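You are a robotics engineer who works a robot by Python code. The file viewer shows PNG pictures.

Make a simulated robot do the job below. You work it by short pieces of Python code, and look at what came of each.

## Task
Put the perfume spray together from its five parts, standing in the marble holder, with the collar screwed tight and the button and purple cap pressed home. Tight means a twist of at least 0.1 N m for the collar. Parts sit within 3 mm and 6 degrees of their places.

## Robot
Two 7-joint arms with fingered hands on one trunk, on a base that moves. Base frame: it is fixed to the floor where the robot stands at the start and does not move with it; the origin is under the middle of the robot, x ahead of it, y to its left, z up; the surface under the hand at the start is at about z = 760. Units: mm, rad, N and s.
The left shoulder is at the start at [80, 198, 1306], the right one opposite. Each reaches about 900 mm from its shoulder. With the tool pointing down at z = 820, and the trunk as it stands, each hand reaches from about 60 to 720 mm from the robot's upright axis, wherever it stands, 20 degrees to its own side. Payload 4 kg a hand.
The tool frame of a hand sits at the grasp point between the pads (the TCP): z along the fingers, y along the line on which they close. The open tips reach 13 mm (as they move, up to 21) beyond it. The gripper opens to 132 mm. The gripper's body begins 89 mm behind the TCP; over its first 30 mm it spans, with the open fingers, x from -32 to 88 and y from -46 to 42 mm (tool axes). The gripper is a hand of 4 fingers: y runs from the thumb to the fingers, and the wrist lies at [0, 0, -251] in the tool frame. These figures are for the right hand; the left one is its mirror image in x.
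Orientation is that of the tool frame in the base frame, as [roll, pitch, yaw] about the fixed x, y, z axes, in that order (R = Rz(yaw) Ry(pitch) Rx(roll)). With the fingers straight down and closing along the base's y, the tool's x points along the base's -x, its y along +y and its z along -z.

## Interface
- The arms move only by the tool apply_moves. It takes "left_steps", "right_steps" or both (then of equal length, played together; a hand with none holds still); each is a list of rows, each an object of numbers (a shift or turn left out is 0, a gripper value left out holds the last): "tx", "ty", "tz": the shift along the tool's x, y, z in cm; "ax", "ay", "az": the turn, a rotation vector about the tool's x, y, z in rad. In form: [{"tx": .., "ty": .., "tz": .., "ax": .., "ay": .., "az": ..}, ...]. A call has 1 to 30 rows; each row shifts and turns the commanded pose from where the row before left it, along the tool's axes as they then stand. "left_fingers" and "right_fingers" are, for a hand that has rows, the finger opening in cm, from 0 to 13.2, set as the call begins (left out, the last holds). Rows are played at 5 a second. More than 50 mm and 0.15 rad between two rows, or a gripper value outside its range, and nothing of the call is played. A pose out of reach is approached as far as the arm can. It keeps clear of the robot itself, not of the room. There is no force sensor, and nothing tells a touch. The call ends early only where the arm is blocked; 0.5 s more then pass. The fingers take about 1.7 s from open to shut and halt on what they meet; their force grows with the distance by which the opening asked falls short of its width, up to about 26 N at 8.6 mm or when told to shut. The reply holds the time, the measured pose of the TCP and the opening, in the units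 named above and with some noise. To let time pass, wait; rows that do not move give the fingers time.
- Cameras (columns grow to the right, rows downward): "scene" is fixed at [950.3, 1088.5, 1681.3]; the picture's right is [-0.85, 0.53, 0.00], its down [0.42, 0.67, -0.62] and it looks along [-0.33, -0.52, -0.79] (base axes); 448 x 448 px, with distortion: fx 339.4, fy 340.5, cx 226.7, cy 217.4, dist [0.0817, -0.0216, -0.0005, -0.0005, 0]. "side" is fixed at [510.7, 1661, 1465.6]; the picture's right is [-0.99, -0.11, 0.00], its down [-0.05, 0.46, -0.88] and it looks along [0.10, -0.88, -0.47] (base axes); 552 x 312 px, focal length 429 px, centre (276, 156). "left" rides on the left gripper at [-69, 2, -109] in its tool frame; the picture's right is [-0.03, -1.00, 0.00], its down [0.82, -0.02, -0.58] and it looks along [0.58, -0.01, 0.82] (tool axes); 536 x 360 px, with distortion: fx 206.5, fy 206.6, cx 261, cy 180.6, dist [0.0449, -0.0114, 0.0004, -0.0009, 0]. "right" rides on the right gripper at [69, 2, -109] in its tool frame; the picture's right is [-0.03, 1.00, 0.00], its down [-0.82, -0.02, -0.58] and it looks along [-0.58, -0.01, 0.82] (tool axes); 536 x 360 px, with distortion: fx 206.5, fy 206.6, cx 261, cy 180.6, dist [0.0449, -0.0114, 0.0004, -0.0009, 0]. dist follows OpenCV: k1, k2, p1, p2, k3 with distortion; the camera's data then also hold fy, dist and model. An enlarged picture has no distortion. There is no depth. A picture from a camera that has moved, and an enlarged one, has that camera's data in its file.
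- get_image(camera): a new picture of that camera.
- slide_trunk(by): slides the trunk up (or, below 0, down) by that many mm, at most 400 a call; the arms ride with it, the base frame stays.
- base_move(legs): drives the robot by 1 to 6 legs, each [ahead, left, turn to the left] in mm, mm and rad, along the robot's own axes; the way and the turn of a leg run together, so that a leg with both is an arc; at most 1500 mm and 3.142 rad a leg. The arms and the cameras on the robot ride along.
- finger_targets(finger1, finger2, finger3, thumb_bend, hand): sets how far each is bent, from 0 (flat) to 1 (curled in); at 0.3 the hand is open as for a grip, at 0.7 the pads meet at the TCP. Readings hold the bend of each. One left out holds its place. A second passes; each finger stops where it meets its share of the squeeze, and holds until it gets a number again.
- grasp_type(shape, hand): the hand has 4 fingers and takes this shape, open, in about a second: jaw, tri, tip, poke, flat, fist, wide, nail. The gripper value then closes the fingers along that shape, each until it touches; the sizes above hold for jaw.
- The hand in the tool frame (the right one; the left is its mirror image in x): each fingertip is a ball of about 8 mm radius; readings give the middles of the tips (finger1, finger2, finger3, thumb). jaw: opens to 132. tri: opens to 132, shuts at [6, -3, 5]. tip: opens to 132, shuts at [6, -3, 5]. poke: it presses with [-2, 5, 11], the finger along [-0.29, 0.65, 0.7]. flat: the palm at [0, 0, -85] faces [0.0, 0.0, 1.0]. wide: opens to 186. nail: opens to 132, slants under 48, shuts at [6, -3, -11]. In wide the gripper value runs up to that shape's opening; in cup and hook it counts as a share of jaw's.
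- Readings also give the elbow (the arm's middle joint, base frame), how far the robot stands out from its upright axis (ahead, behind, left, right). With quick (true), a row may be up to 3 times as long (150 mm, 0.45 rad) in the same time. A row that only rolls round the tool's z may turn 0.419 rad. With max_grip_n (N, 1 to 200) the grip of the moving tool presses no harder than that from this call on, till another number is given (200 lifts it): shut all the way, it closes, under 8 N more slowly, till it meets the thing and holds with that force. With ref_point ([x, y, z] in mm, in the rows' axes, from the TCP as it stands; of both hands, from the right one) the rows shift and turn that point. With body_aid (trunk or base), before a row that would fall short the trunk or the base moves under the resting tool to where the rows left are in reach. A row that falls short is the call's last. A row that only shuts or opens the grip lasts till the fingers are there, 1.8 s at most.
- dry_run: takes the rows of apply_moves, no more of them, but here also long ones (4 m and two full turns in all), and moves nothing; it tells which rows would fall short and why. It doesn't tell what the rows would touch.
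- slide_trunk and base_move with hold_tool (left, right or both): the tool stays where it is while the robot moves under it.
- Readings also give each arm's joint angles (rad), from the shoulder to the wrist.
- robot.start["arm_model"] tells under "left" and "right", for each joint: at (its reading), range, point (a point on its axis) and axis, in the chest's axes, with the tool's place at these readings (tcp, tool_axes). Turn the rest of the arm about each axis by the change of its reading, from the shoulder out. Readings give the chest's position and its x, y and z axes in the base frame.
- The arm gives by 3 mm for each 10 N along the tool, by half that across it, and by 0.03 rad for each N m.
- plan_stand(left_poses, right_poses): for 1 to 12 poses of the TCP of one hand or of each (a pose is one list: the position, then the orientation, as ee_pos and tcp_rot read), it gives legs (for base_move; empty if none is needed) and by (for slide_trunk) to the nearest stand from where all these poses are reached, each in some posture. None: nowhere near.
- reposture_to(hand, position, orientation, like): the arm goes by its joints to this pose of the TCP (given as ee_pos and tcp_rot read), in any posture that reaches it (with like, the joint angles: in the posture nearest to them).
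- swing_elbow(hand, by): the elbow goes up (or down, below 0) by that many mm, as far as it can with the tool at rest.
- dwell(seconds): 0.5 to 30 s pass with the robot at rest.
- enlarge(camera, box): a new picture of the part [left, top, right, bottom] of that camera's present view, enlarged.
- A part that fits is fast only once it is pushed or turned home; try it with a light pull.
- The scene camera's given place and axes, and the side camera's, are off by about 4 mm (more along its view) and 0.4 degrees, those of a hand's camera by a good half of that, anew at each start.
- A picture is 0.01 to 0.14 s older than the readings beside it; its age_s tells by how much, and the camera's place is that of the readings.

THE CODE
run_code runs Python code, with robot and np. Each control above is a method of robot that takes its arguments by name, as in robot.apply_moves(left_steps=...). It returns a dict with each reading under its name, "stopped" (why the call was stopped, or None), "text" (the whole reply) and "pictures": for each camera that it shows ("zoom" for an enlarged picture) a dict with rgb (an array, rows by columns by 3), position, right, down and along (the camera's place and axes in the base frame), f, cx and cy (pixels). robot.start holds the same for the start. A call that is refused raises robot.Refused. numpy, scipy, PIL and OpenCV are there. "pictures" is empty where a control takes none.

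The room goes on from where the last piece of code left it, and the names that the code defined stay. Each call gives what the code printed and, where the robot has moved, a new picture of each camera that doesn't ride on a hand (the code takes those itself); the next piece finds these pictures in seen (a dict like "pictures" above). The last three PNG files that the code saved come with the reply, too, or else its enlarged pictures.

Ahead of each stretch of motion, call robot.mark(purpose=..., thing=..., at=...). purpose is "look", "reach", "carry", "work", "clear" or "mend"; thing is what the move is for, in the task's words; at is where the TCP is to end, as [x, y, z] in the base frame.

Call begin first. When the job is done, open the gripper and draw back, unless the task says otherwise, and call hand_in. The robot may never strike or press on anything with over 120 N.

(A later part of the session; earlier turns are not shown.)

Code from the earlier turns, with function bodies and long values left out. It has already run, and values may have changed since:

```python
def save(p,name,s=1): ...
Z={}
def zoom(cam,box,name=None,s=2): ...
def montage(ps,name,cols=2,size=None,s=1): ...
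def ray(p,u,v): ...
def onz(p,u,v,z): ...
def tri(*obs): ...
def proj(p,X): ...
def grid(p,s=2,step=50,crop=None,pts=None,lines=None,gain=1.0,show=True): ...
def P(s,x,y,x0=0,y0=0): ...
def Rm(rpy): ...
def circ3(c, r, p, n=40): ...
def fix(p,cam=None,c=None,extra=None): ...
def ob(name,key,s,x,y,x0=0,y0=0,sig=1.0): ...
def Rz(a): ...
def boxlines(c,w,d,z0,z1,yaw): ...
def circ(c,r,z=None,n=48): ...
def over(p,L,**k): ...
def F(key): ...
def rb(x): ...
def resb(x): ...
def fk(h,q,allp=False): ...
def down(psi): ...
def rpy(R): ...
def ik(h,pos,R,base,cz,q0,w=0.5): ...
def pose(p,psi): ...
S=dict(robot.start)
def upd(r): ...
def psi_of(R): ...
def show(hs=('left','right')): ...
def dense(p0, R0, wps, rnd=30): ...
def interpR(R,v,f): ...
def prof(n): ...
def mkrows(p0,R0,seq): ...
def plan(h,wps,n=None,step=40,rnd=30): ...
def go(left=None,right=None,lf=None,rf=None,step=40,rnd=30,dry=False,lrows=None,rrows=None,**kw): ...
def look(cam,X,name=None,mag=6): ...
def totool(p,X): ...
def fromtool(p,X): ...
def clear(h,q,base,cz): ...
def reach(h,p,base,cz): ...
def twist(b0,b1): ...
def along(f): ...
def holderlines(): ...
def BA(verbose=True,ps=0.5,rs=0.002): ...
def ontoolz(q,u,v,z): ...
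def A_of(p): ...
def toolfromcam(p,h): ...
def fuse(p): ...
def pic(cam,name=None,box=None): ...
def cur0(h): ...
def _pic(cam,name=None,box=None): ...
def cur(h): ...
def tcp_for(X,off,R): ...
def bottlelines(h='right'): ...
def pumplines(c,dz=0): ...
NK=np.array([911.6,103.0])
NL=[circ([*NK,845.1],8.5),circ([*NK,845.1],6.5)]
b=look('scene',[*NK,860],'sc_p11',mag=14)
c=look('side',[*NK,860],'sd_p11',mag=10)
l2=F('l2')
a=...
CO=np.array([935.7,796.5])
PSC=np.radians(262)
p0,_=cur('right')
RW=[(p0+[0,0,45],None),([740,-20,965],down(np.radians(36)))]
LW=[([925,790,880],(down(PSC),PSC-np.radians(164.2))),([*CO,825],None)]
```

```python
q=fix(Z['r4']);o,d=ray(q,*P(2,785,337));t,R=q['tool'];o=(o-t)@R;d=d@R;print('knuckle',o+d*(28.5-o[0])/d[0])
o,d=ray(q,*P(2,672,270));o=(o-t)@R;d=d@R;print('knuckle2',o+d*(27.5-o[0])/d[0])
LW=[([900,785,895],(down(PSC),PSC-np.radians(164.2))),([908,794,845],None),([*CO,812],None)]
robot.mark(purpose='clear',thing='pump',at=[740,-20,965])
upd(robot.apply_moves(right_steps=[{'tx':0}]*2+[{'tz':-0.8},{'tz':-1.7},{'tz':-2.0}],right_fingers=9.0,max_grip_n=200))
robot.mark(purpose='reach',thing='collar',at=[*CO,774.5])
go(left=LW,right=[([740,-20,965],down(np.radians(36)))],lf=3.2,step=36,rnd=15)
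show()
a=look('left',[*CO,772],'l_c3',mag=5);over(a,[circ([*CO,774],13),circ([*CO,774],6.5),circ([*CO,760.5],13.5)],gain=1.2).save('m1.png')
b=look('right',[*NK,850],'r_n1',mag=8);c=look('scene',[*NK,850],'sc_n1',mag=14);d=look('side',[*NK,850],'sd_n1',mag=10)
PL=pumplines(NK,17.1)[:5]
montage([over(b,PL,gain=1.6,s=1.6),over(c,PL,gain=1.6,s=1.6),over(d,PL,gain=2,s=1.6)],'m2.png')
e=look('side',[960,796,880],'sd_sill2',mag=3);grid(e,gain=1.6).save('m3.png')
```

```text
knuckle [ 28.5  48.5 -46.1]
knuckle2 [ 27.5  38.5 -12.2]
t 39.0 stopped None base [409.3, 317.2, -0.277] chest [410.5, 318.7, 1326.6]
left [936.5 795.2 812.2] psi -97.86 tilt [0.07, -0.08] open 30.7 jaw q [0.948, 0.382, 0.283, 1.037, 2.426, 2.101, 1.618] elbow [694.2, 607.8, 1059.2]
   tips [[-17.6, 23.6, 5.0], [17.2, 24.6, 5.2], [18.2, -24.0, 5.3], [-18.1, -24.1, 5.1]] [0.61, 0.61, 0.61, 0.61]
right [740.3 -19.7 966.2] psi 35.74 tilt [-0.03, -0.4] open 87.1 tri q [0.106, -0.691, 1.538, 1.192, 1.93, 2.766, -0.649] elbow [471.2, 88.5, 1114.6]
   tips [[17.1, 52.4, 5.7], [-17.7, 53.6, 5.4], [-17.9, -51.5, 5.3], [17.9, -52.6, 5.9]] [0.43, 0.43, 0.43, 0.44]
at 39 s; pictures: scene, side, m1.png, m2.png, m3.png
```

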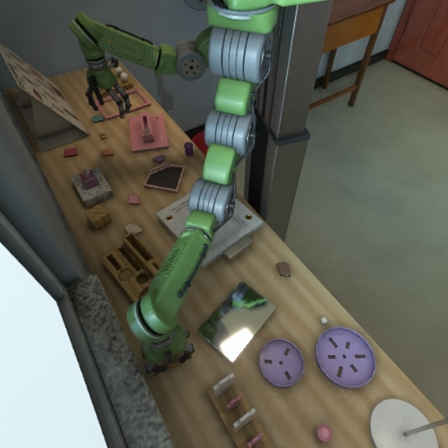

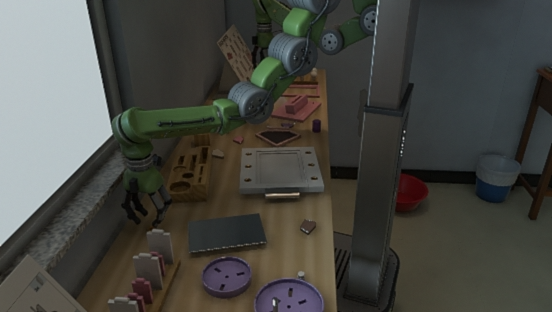

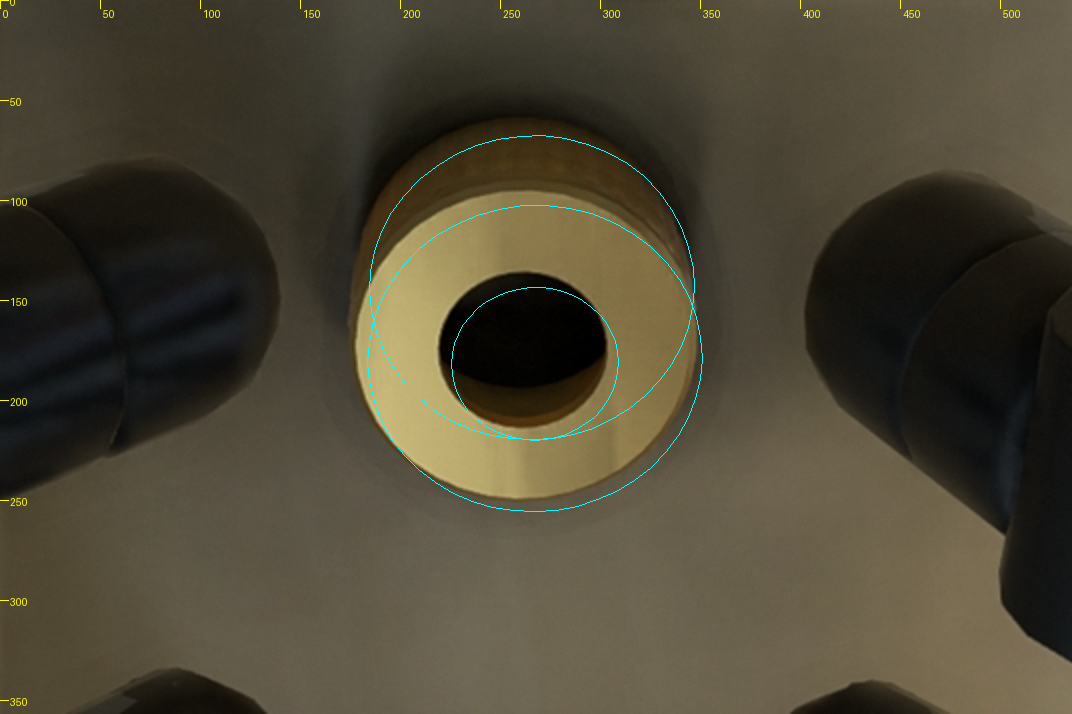

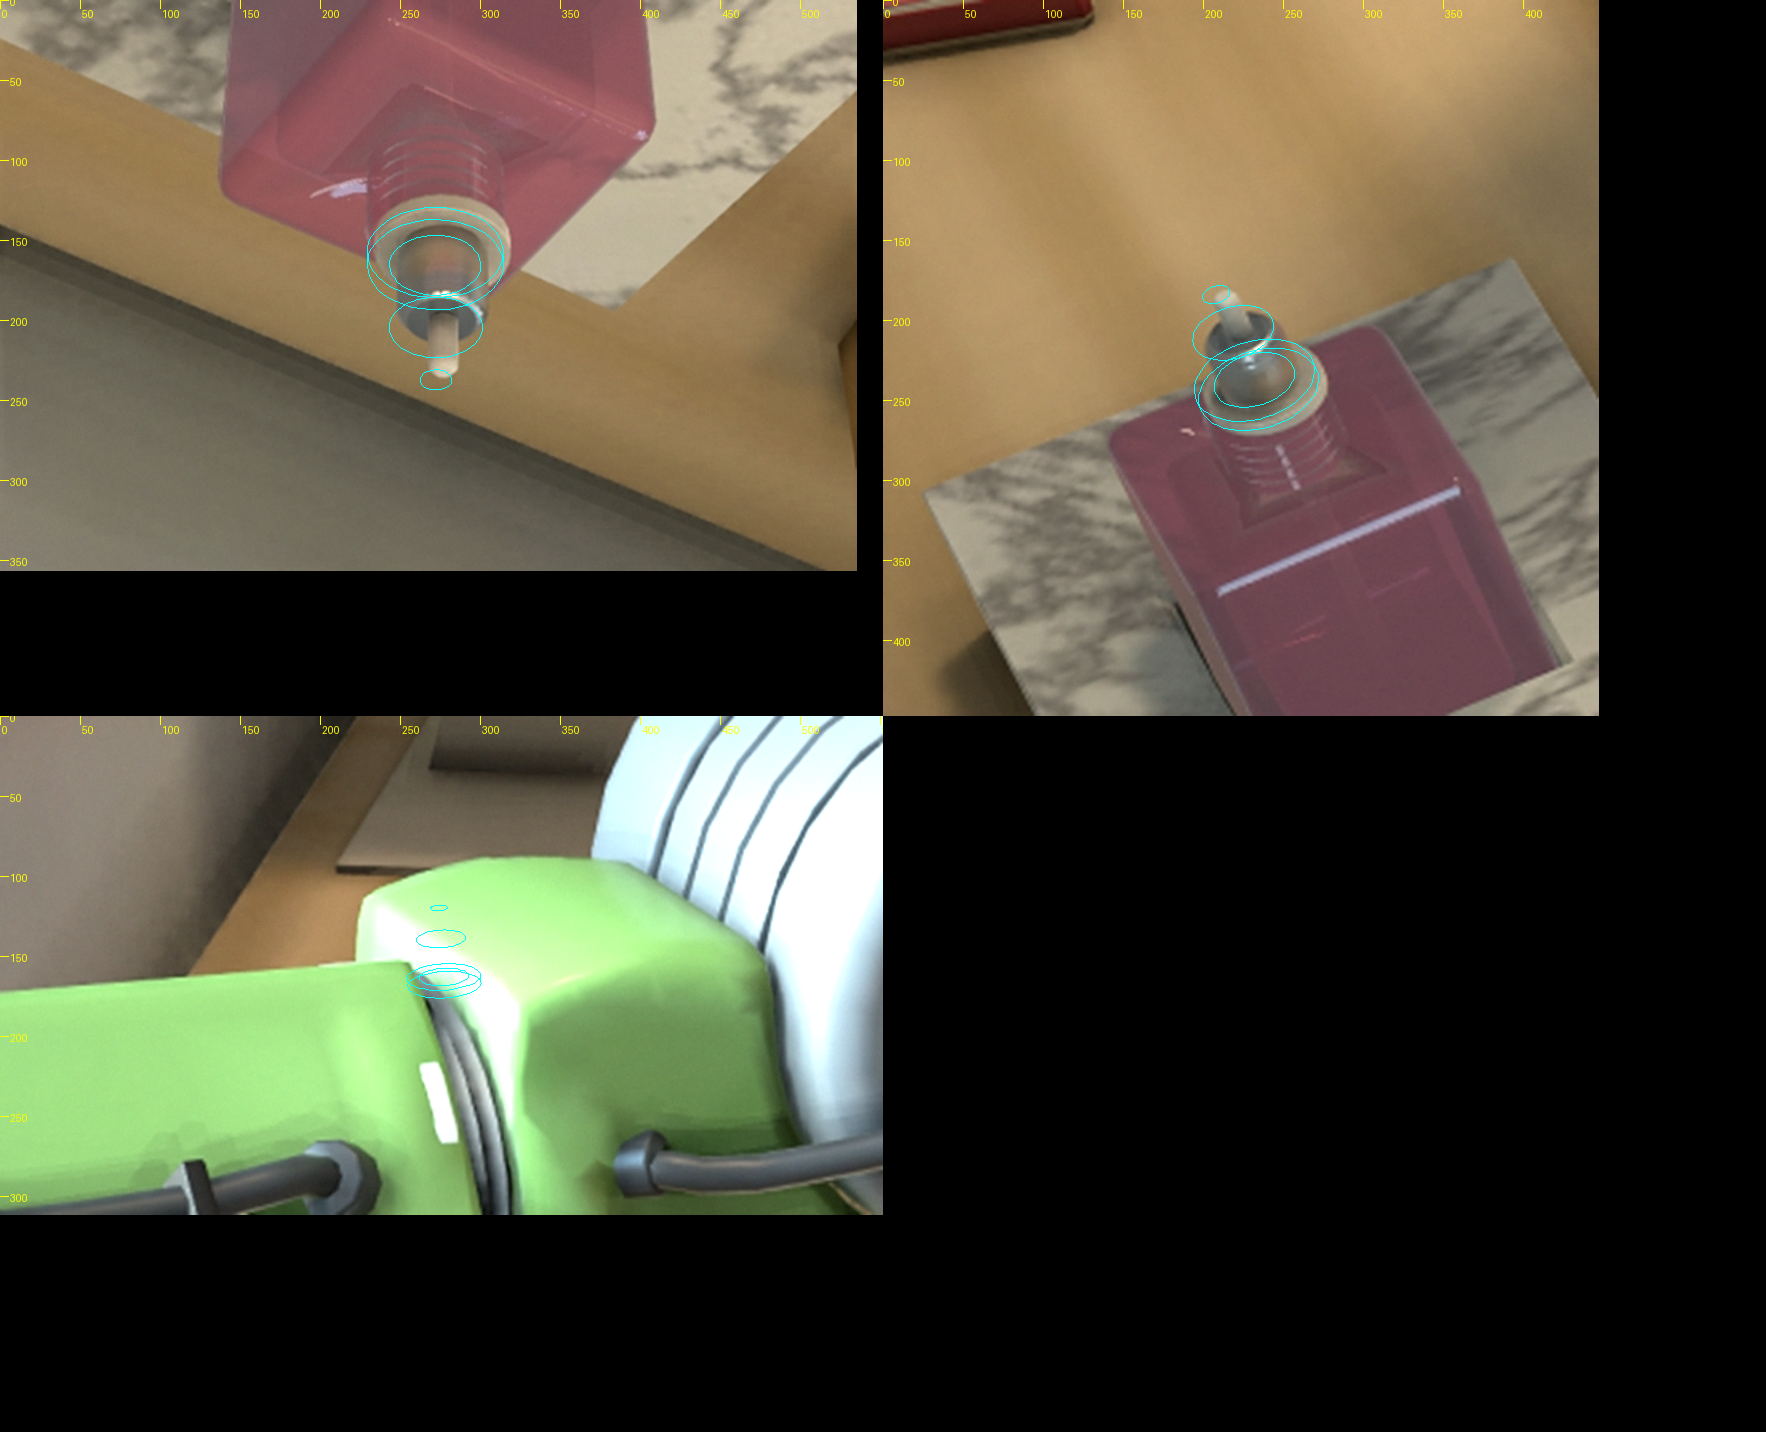

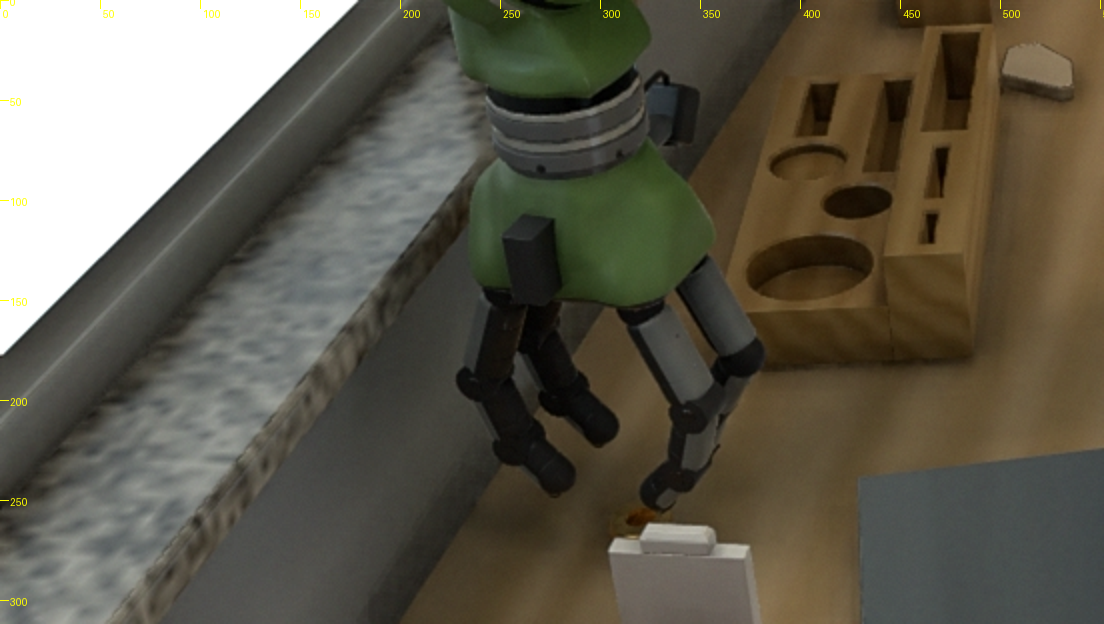

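```python
q=fix(Z['l_c3']);X=onz(q,*P(2,523,349),774);print(X,totool(q,X))
CO=X[:2]
Rt=down(PSC)
go(left=[([*CO,798],Rt),([*CO,775.0],None)],step=10,rnd=3)
show(['left']);print(cur('left')[0])
a=pic('left','l_c4',[195,115,330,206]);q=fix(a)
over(a,[circ([*CO,774],13),circ([*CO,774],6.5),circ([*CO,760.5],13.5)],gain=1.8).save('m1.png')
```

```text
[936.5 795.  774. ] [-0.1 -0.1 38.2]
t 41.0 stopped None base [409.3, 317.2, -0.277] chest [411.7, 319.5, 1320.0]
left [934.9 795.4 775.1] psi -98.00 tilt [0.22, -0.0] open 30.6 jaw q [0.948, 0.414, 0.195, 1.011, 2.494, 1.976, 1.684] elbow [694.1, 606.0, 1045.7]
   tips [[-17.6, 23.6, 5.0], [17.2, 24.6, 5.2], [18.2, -24.0, 5.3], [-18.1, -24.1, 5.1]] [0.61, 0.61, 0.61, 0.61]
[934.9 795.4 775.1]
at 41 s; pictures: scene, side, m1.png
```

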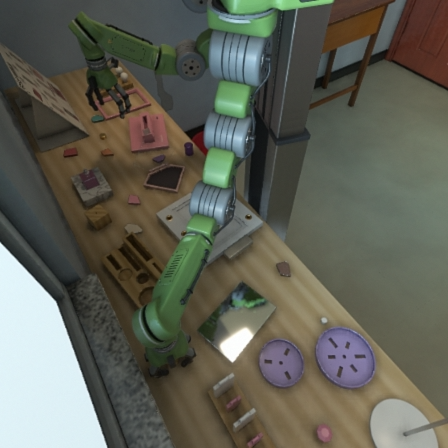

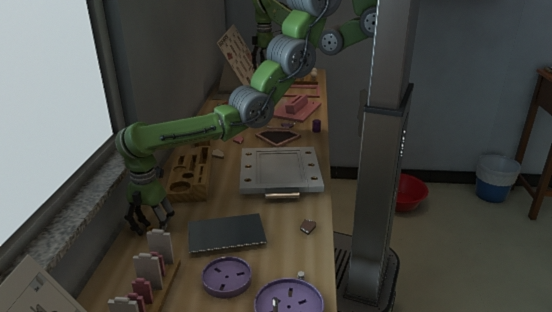

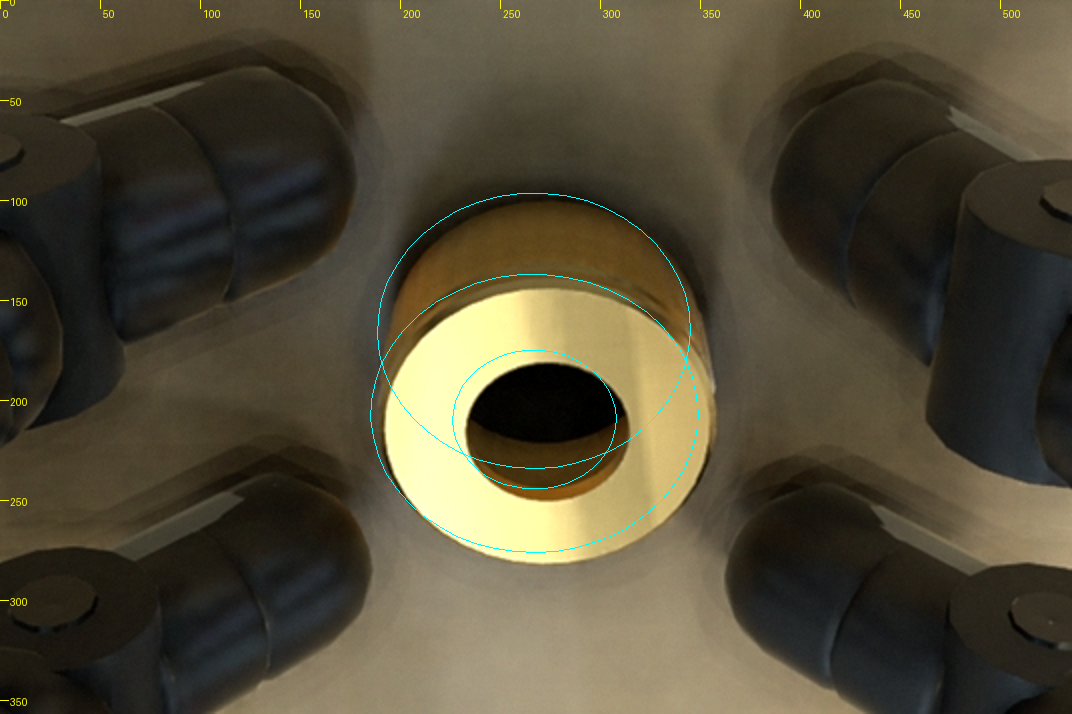

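```python
X=onz(q,*P(2,548,432),774);off=totool(q,X);print(X,off)
upd(robot.apply_moves(left_steps=[{'tx':float(off[0]/10),'ty':float(off[1]/10)}]+[{'tx':0}]*4,left_fingers=0,max_grip_n=7.5))
show(['left']);print(cur('left')[0])
a=pic('left','l_c5',[195,115,330,206]);q=fix(a)
CL=[circ([0,0,1.1],13),circ([0,0,1.1],6.5),circ([0,0,14.6],13.5)]
grid(a,gain=1.8,lines=[proj(q,fromtool(q,l)) for l in CL]).save('m1.png')
```

```text
[935.5 796.1 774. ] [0.8 0.5 1.1]
t 43.2 stopped None base [409.2, 317.2, -0.277] chest [411.6, 319.4, 1320.0]
left [935.5 797.2 775.2] psi -97.95 tilt [0.2, -0.05] open 0.0 jaw q [0.949, 0.419, 0.192, 1.007, 2.498, 1.974, 1.684] elbow [691.9, 605.1, 1047.1]
   tips [[-18.4, 6.2, 4.4], [17.9, 5.3, 3.9], [18.0, -5.9, 4.5], [-18.9, -5.5, 3.9]] [0.71, 0.71, 0.71, 0.7]
[935.5 797.2 775.2]
at 43 s; pictures: scene, side, m1.png
```

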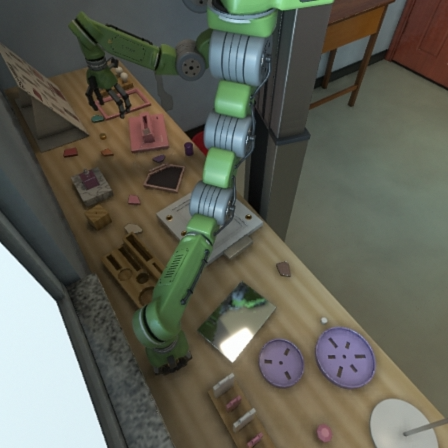

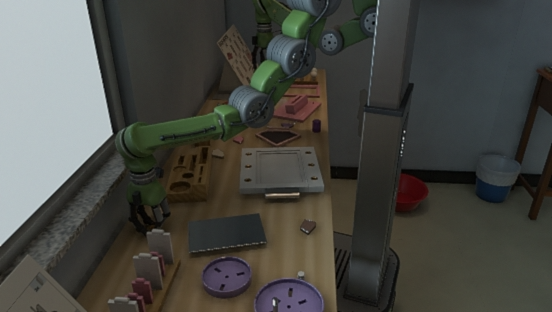

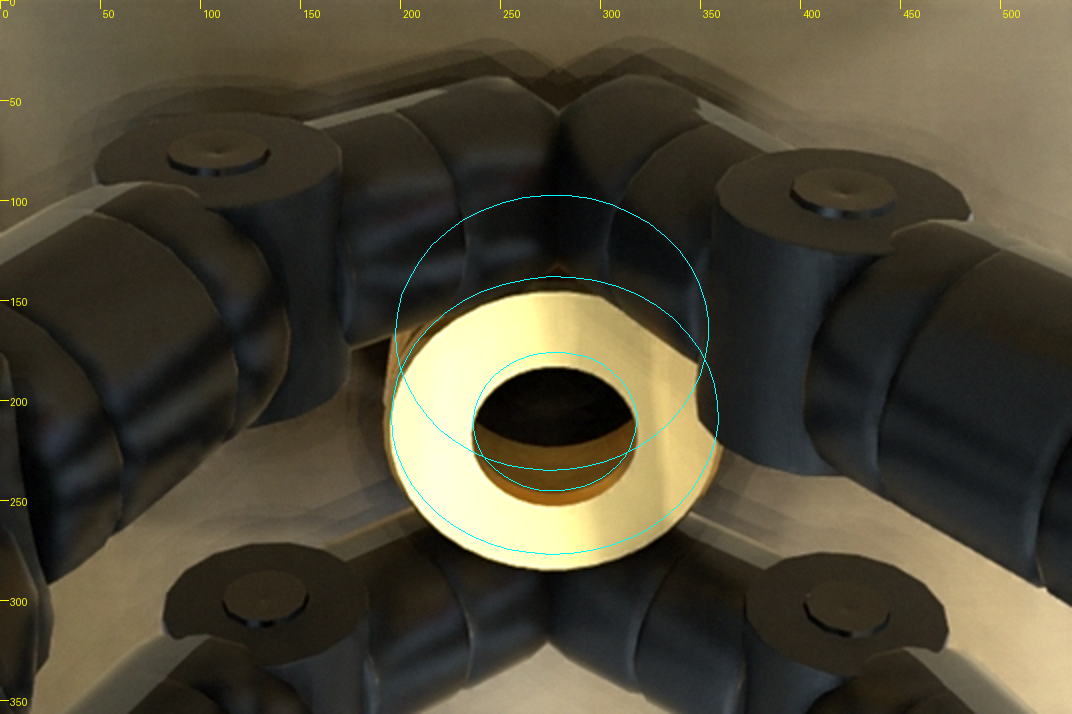

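```python
p0,R0_=cur('left')
robot.mark(purpose='carry',thing='collar',at=[*NK,858])
go(left=[(p0+[0,0,30],None),(p0+[-25,-5,70],None)],step=16,rnd=12)
show(['left']);print(cur('left')[0])
a=pic('left','l_c6',[195,115,330,206]);q=fix(a)
grid(a,gain=1.5,lines=[proj(q,fromtool(q,l)) for l in CL]).save('m1.png')
b=look('side',cur('left')[0],'sd_c6',mag=8);c=look('scene',cur('left')[0],'sc_c6',mag=10)
montage([grid(b,gain=2,s=1.6),grid(c,gain=1.6,s=1.6)],'m2.png')
```

```text
t 45.0 stopped None base [409.3, 317.2, -0.277] chest [410.7, 317.0, 1312.0]
left [910.1 791.  846.8] psi -97.93 tilt [0.28, 0.03] open 0.0 jaw q [0.972, 0.26, 0.414, 1.204, 2.244, 2.386, 1.408] elbow [674.6, 597.8, 1042.4]
   tips [[-18.4, 6.2, 4.4], [17.9, 5.3, 3.9], [18.0, -5.9, 4.5], [-18.9, -5.5, 3.9]] [0.71, 0.71, 0.71, 0.7]
[910.1 791.  846.8]
at 45 s; pictures: scene, side, m1.png, m2.png
```

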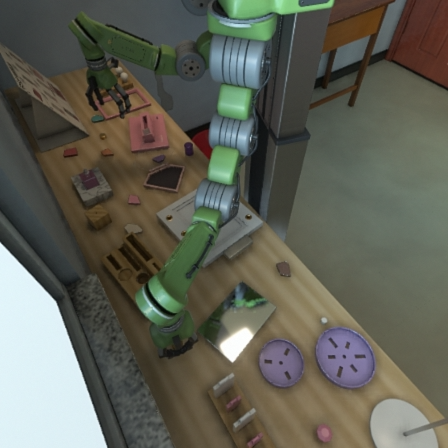

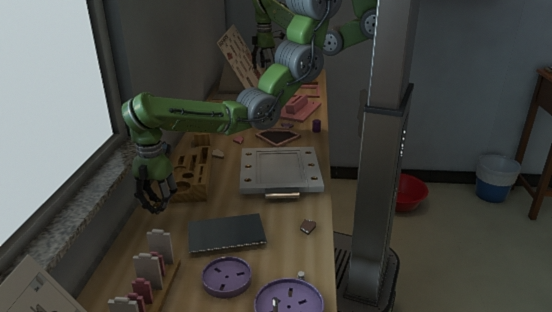

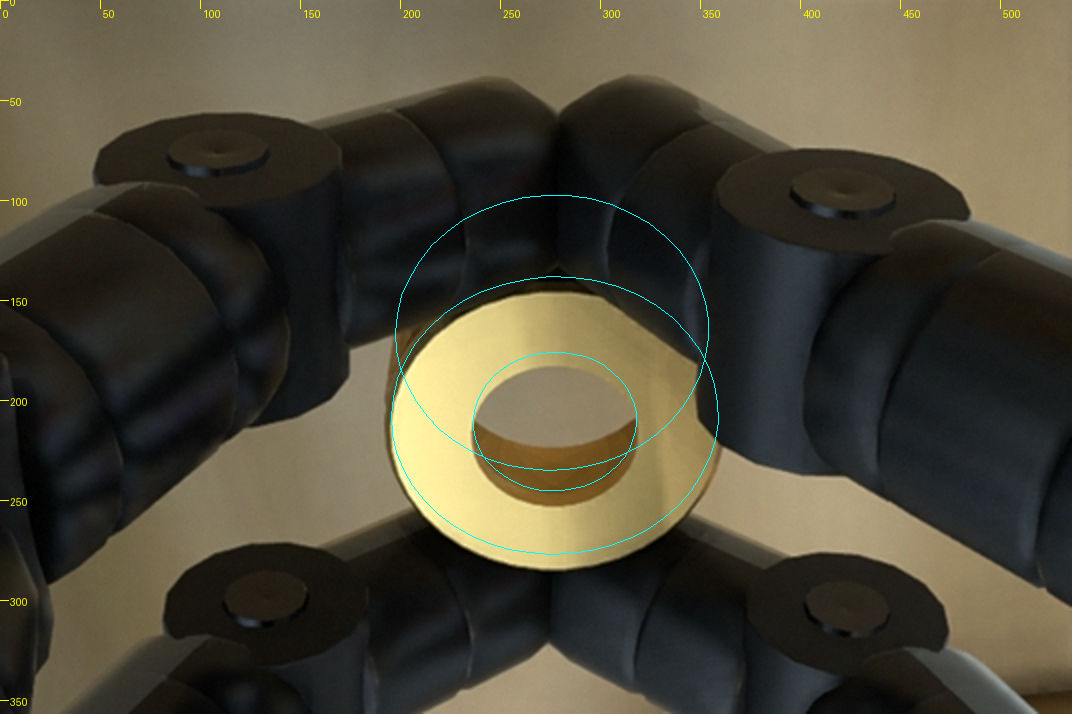

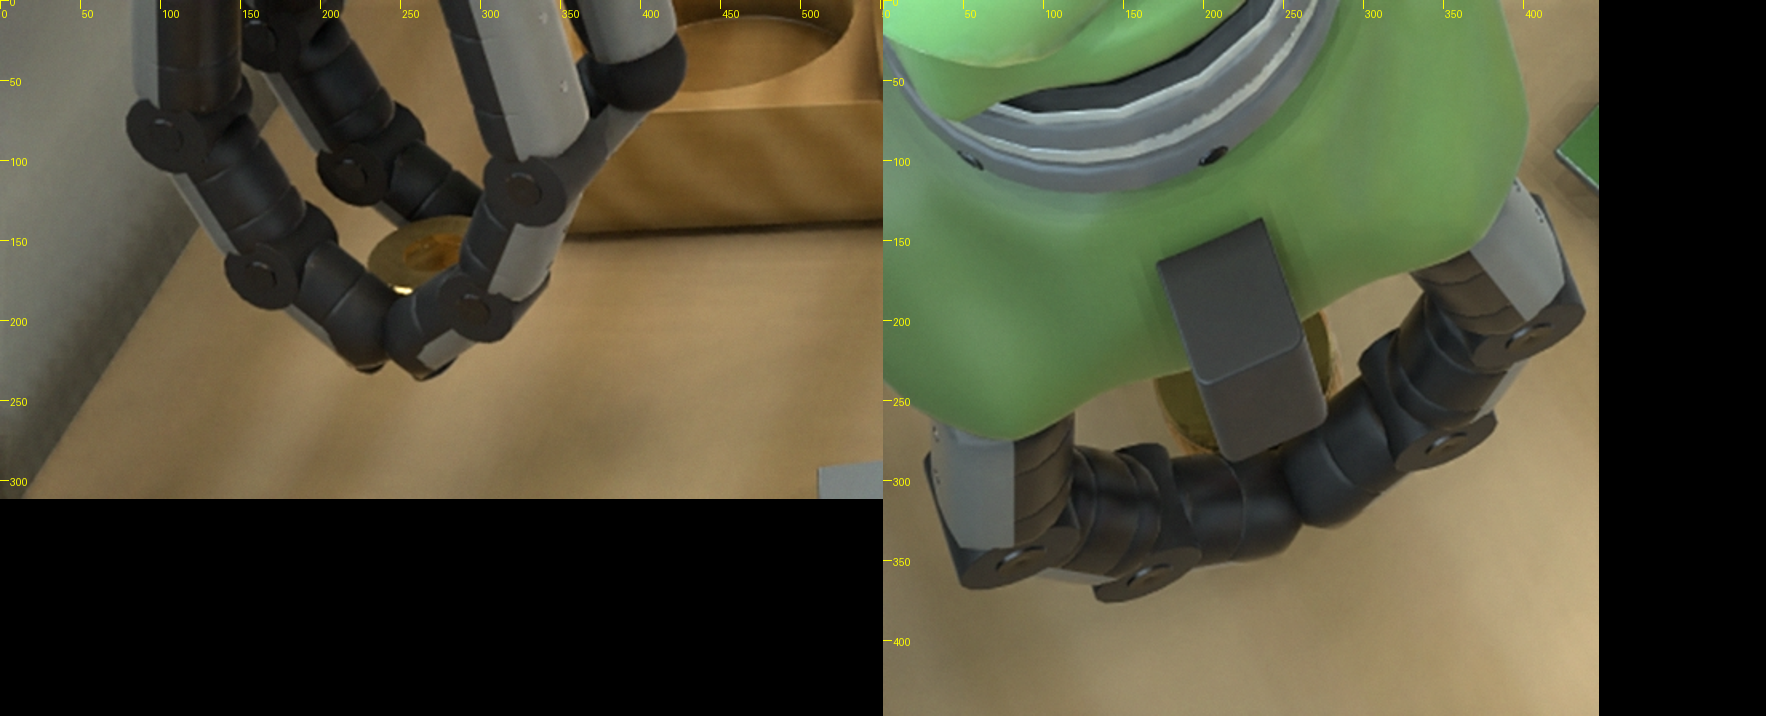

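```python
st_=tri((F('r_n1'),*P(1.6,444,370)),(F('sc_n1'),*P(1.6,1225-883,297)));print('stem',st_)
PS0=np.radians(248)
W=[([905,700,905],None),([911,150,905],down(PS0)),([911,103.5,887],None)]
go(left=W,step=46,rnd=30,dry=True)
go(left=W,step=46,rnd=30)
show(['left']);print(cur('left')[0])
a=pic('left','l_c7',[195,90,330,181]);q=fix(a)
over(a,PL,gain=1.8).save('m1.png')
b=look('right',[*NK,865],'r_n2',mag=8);c=look('scene',[*NK,865],'sc_n2',mag=14);d=look('side',[*NK,865],'sd_n2',mag=10)
t,R=cur('left');CW=[l@R.T+t for l in CL]
montage([over(b,PL+CW,gain=1.6,s=1.6),over(c,PL+CW,gain=1.6,s=1.6),over(d,PL+CW,gain=2,s=1.6)],'m2.png')
```

```text
stem (array([910.5, 103.3, 864.3]), [0.13, 0.13])
17 rows: every row is in reach
left fingertips at the last pose, as now bent (base frame): [[907.0, 85.0, 881.0], [920.0, 119.0, 881.0], [909.0, 123.0, 881.0], [896.0, 88.0, 881.0]]
t 49.6 stopped None base [409.2, 317.2, -0.277] chest [410.4, 315.7, 1327.5]
left [908.3 103.6 884.5] psi -112.26 tilt [-0.35, 0.11] open 0.0 jaw q [-0.524, 0.599, 0.079, 1.199, 2.231, 2.405, 2.641] elbow [698.2, 322.6, 1078.3]
   tips [[-18.4, 6.2, 4.4], [17.9, 5.3, 3.9], [18.0, -5.9, 4.5], [-18.9, -5.5, 3.9]] [0.71, 0.71, 0.71, 0.7]
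[908.3 103.6 884.5]
at 50 s; pictures: scene, side, m1.png, m2.png
```

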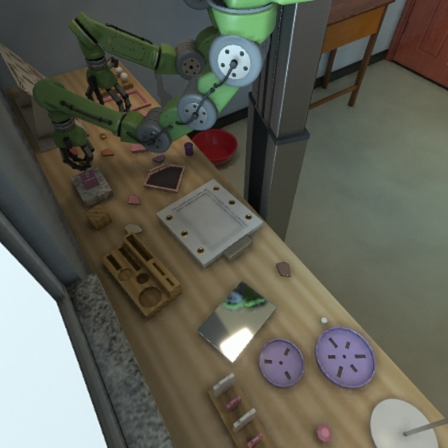

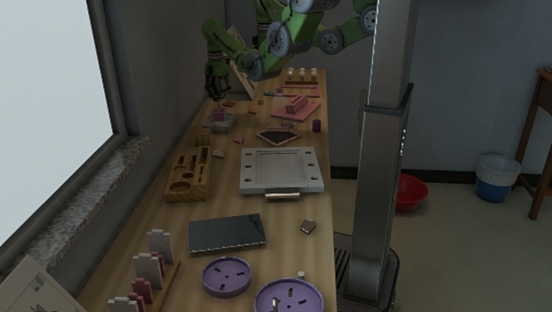

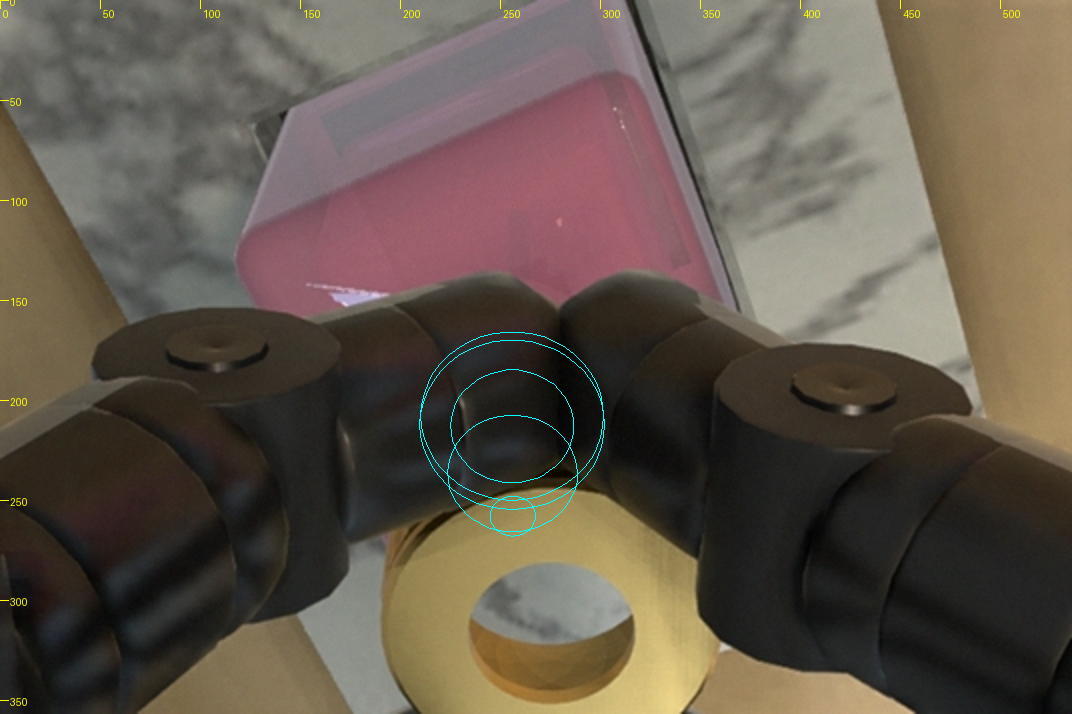

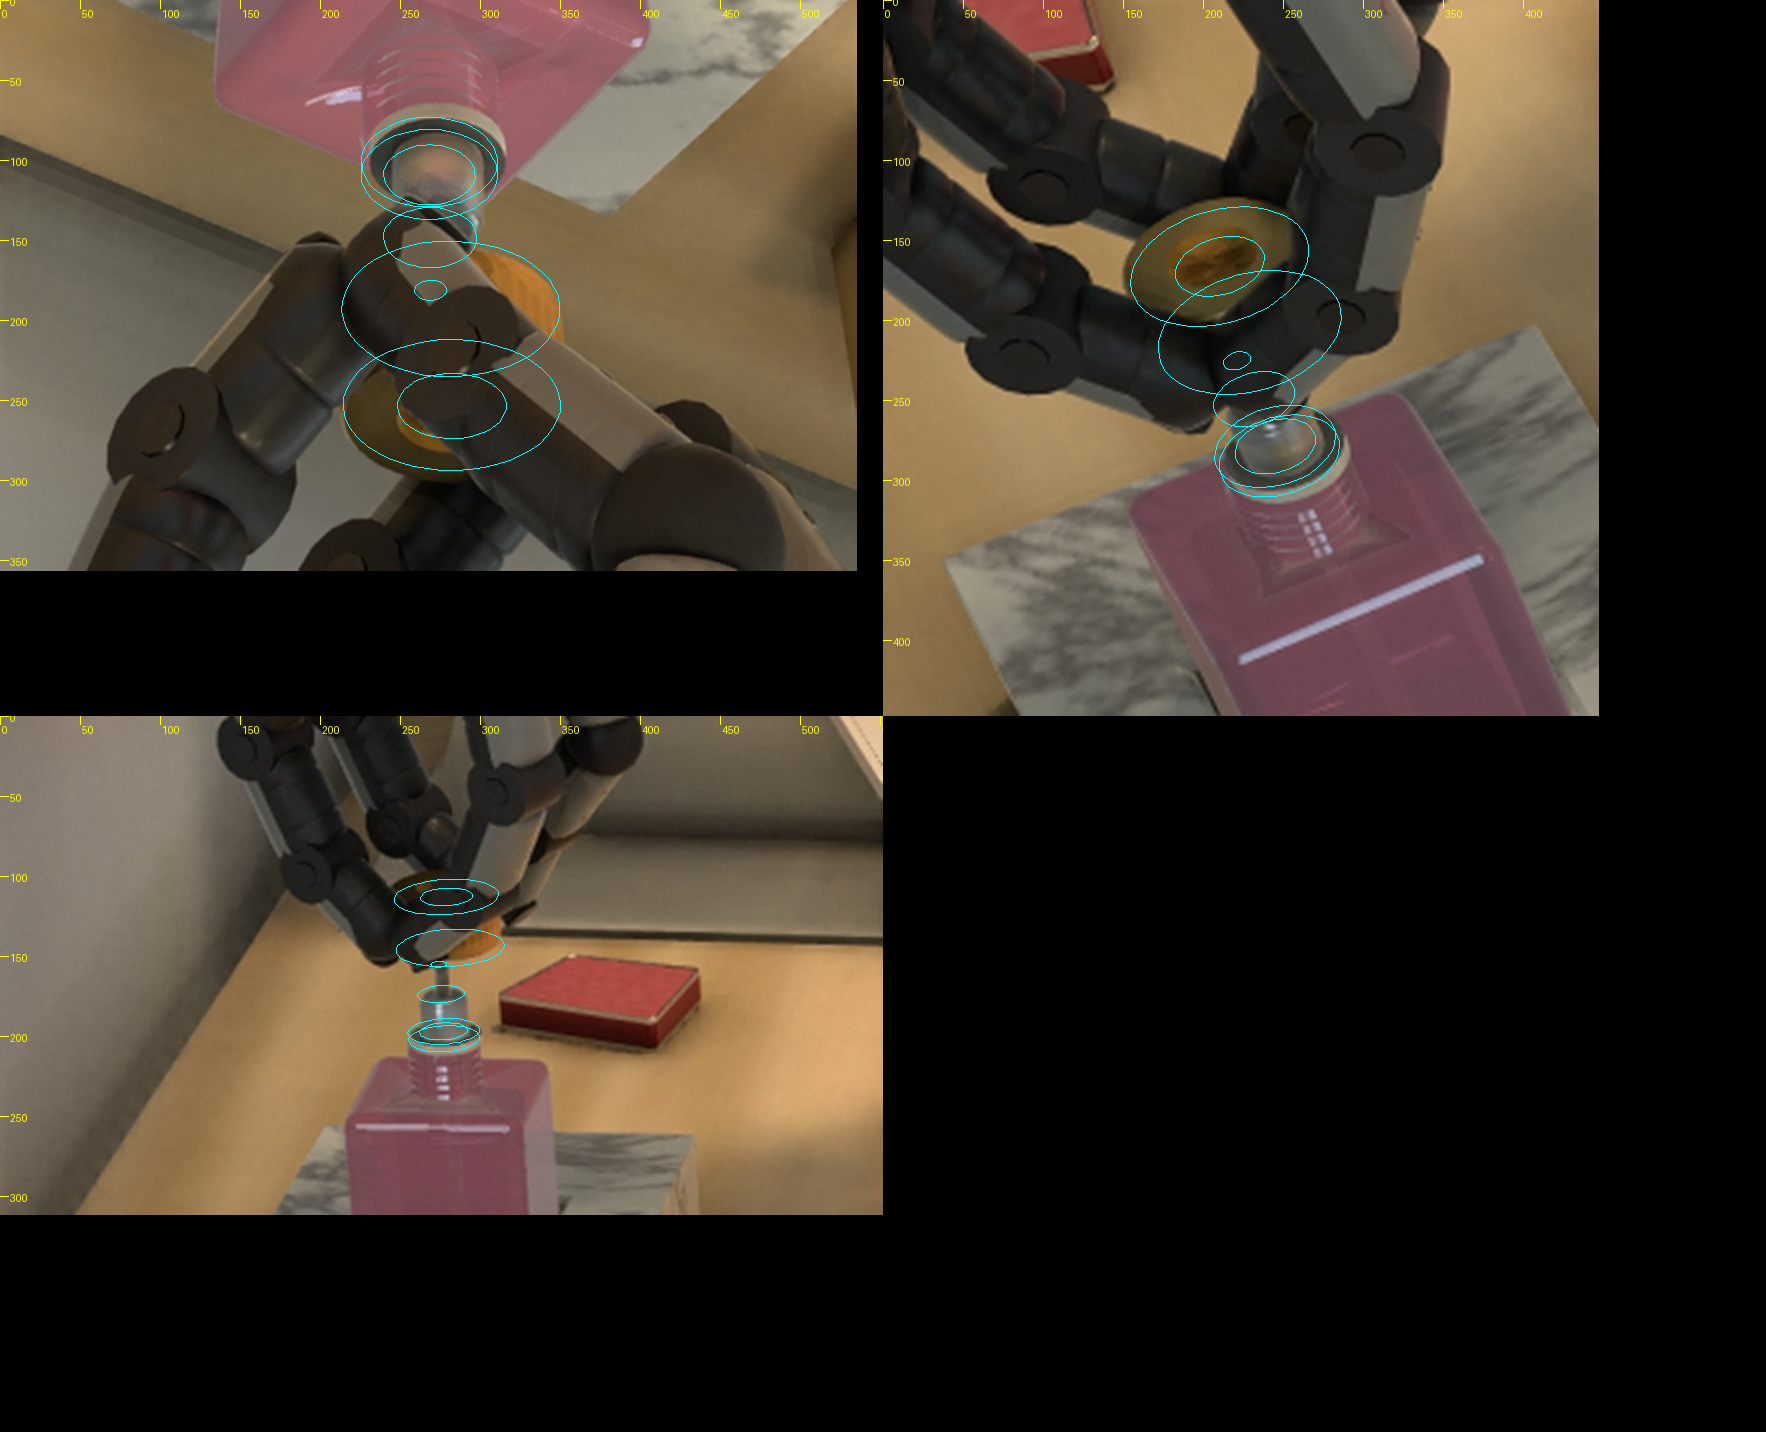

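```python
b=pic('right','r_n3',None)
b=look('right',[*NK,866],'r_n2',mag=8);c=look('scene',[*NK,866],'sc_n2',mag=16);d=look('side',[*NK,866],'sd_n2',mag=14)
def cyl(c,r,z0,z1): return [circ(c,r,z0),circ(c,r,z1)]
def draw3(L,keys=('r_n2','sc_n2','sd_n2'),g=(1.8,1.8,2.2),fn='m1.png'):
    montage([over(Z[keys[0]],L,gain=g[0],s=2.4,crop=(130,0,430,357)),over(Z[keys[1]],L,gain=g[1],s=2.4,crop=(90,60,370,417)),over(Z[keys[2]],L,gain=g[2],s=2.7,crop=(170,0,390,312))],fn,cols=3)
col=[908.9,102.9];pm=[910.7,103.3]
draw3([circ(col,13,885.3),circ(col,6.5,885.3),circ(col,13.5,871.8)]+cyl(pm,9,844.6,846.4)+[circ(pm,6,846.4)])
```

```text
at 50 s; pictures: none, as the robot has not moved
```

View /workdir/runs/start0/m1.png

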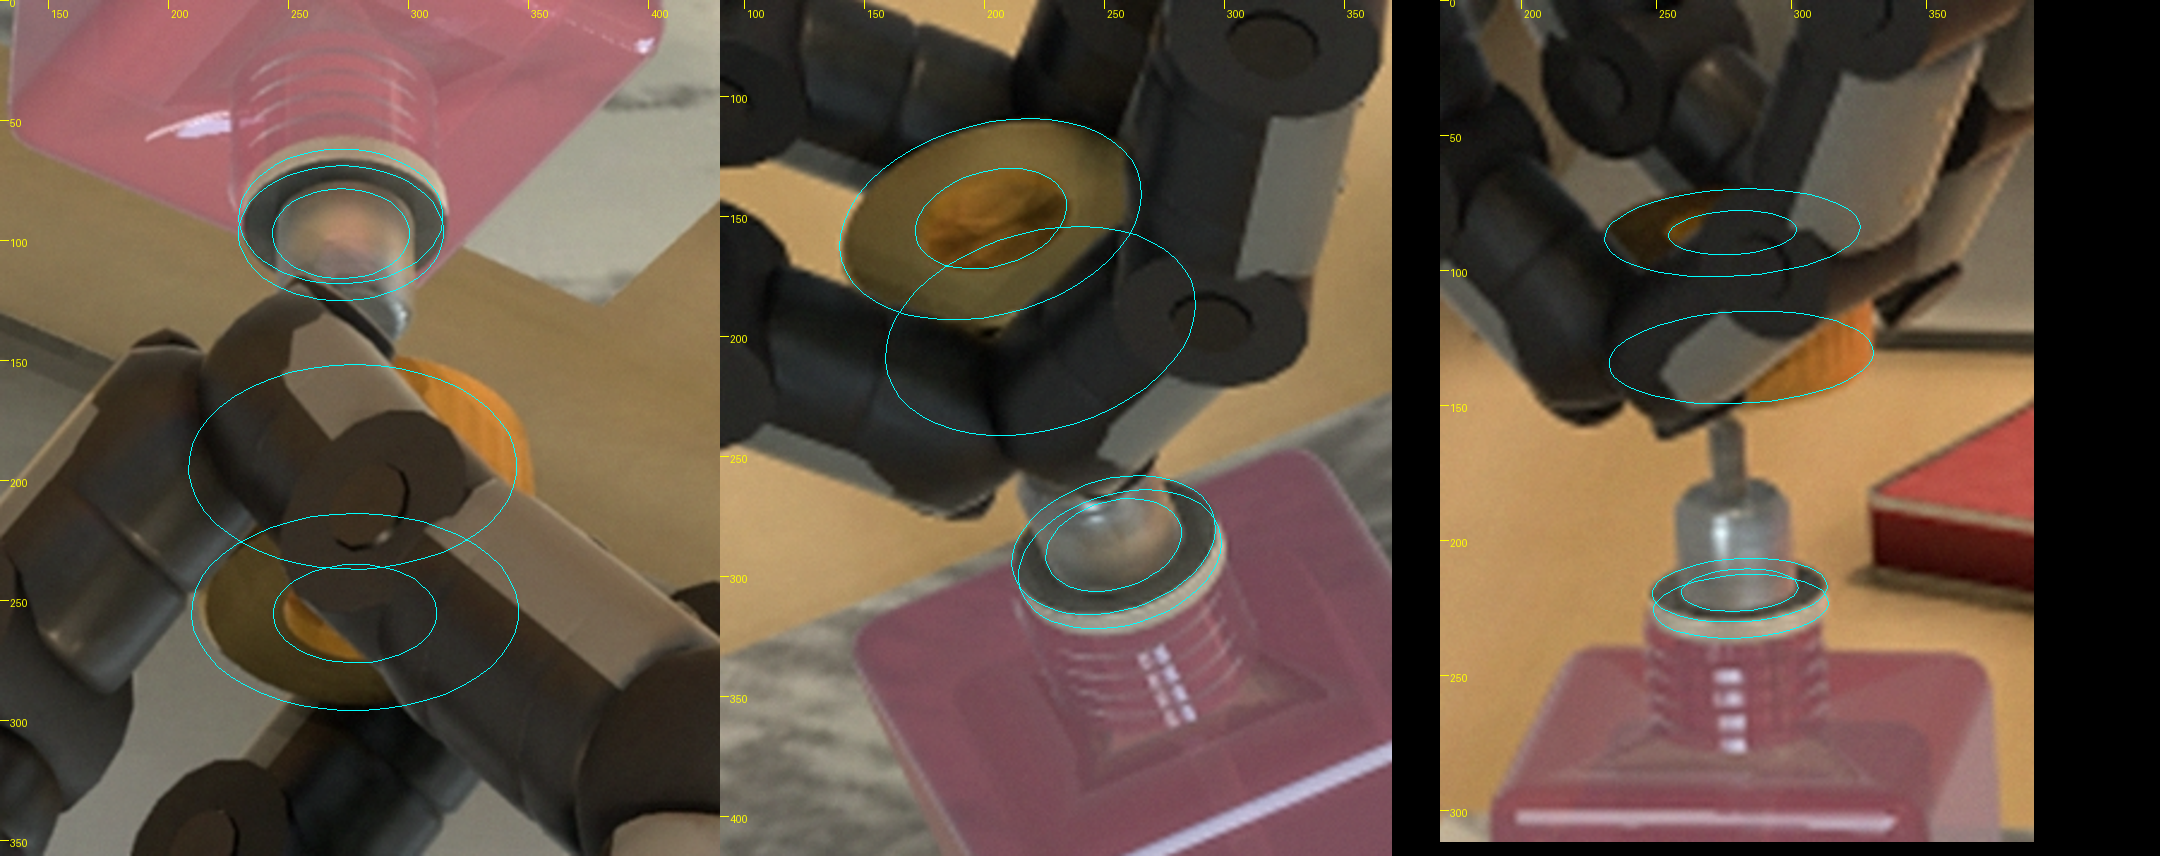

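```python
p0,R0_=cur('left')
dR=down(psi_of(R0_))
go(left=[(p0+[2.4,-0.6,-4],dR),(p0+[2.4,-0.6,-22],None)],step=6,rnd=1.5)
show(['left']);print(cur('left')[0])
def three(z,tag):
    look('right',[*NK,z],'r_'+tag,mag=8);look('scene',[*NK,z],'sc_'+tag,mag=16);look('side',[*NK,z],'sd_'+tag,mag=14);return ('r_'+tag,'sc_'+tag,'sd_'+tag)
k=three(855,'n3')
col=[911.1,103.3]
def coll(col,z): return [circ(col,13,z),circ(col,6.5,z),circ(col,13.5,z-13.5)]
draw3(coll(col,863.1),k,fn='n3.png')
a=pic('left','l_c8',[215,125,305,185]);q=fix(a)
grid(a,gain=1.5).save('n3b.png')
```

```text
t 50.9 stopped None base [409.3, 317.2, -0.277] chest [410.3, 315.8, 1327.5]
left [910.9 103.4 862.9] psi -112.27 tilt [-0.04, 0.1] open 0.0 jaw q [-0.52, 0.609, 0.033, 1.173, 2.311, 2.285, 2.721] elbow [695.4, 321.5, 1079.5]
   tips [[-18.4, 6.2, 4.4], [17.9, 5.3, 3.9], [18.0, -5.9, 4.5], [-18.9, -5.5, 3.9]] [0.71, 0.71, 0.71, 0.7]
[910.9 103.4 862.9]
at 51 s; pictures: scene, side, n3b.png
```

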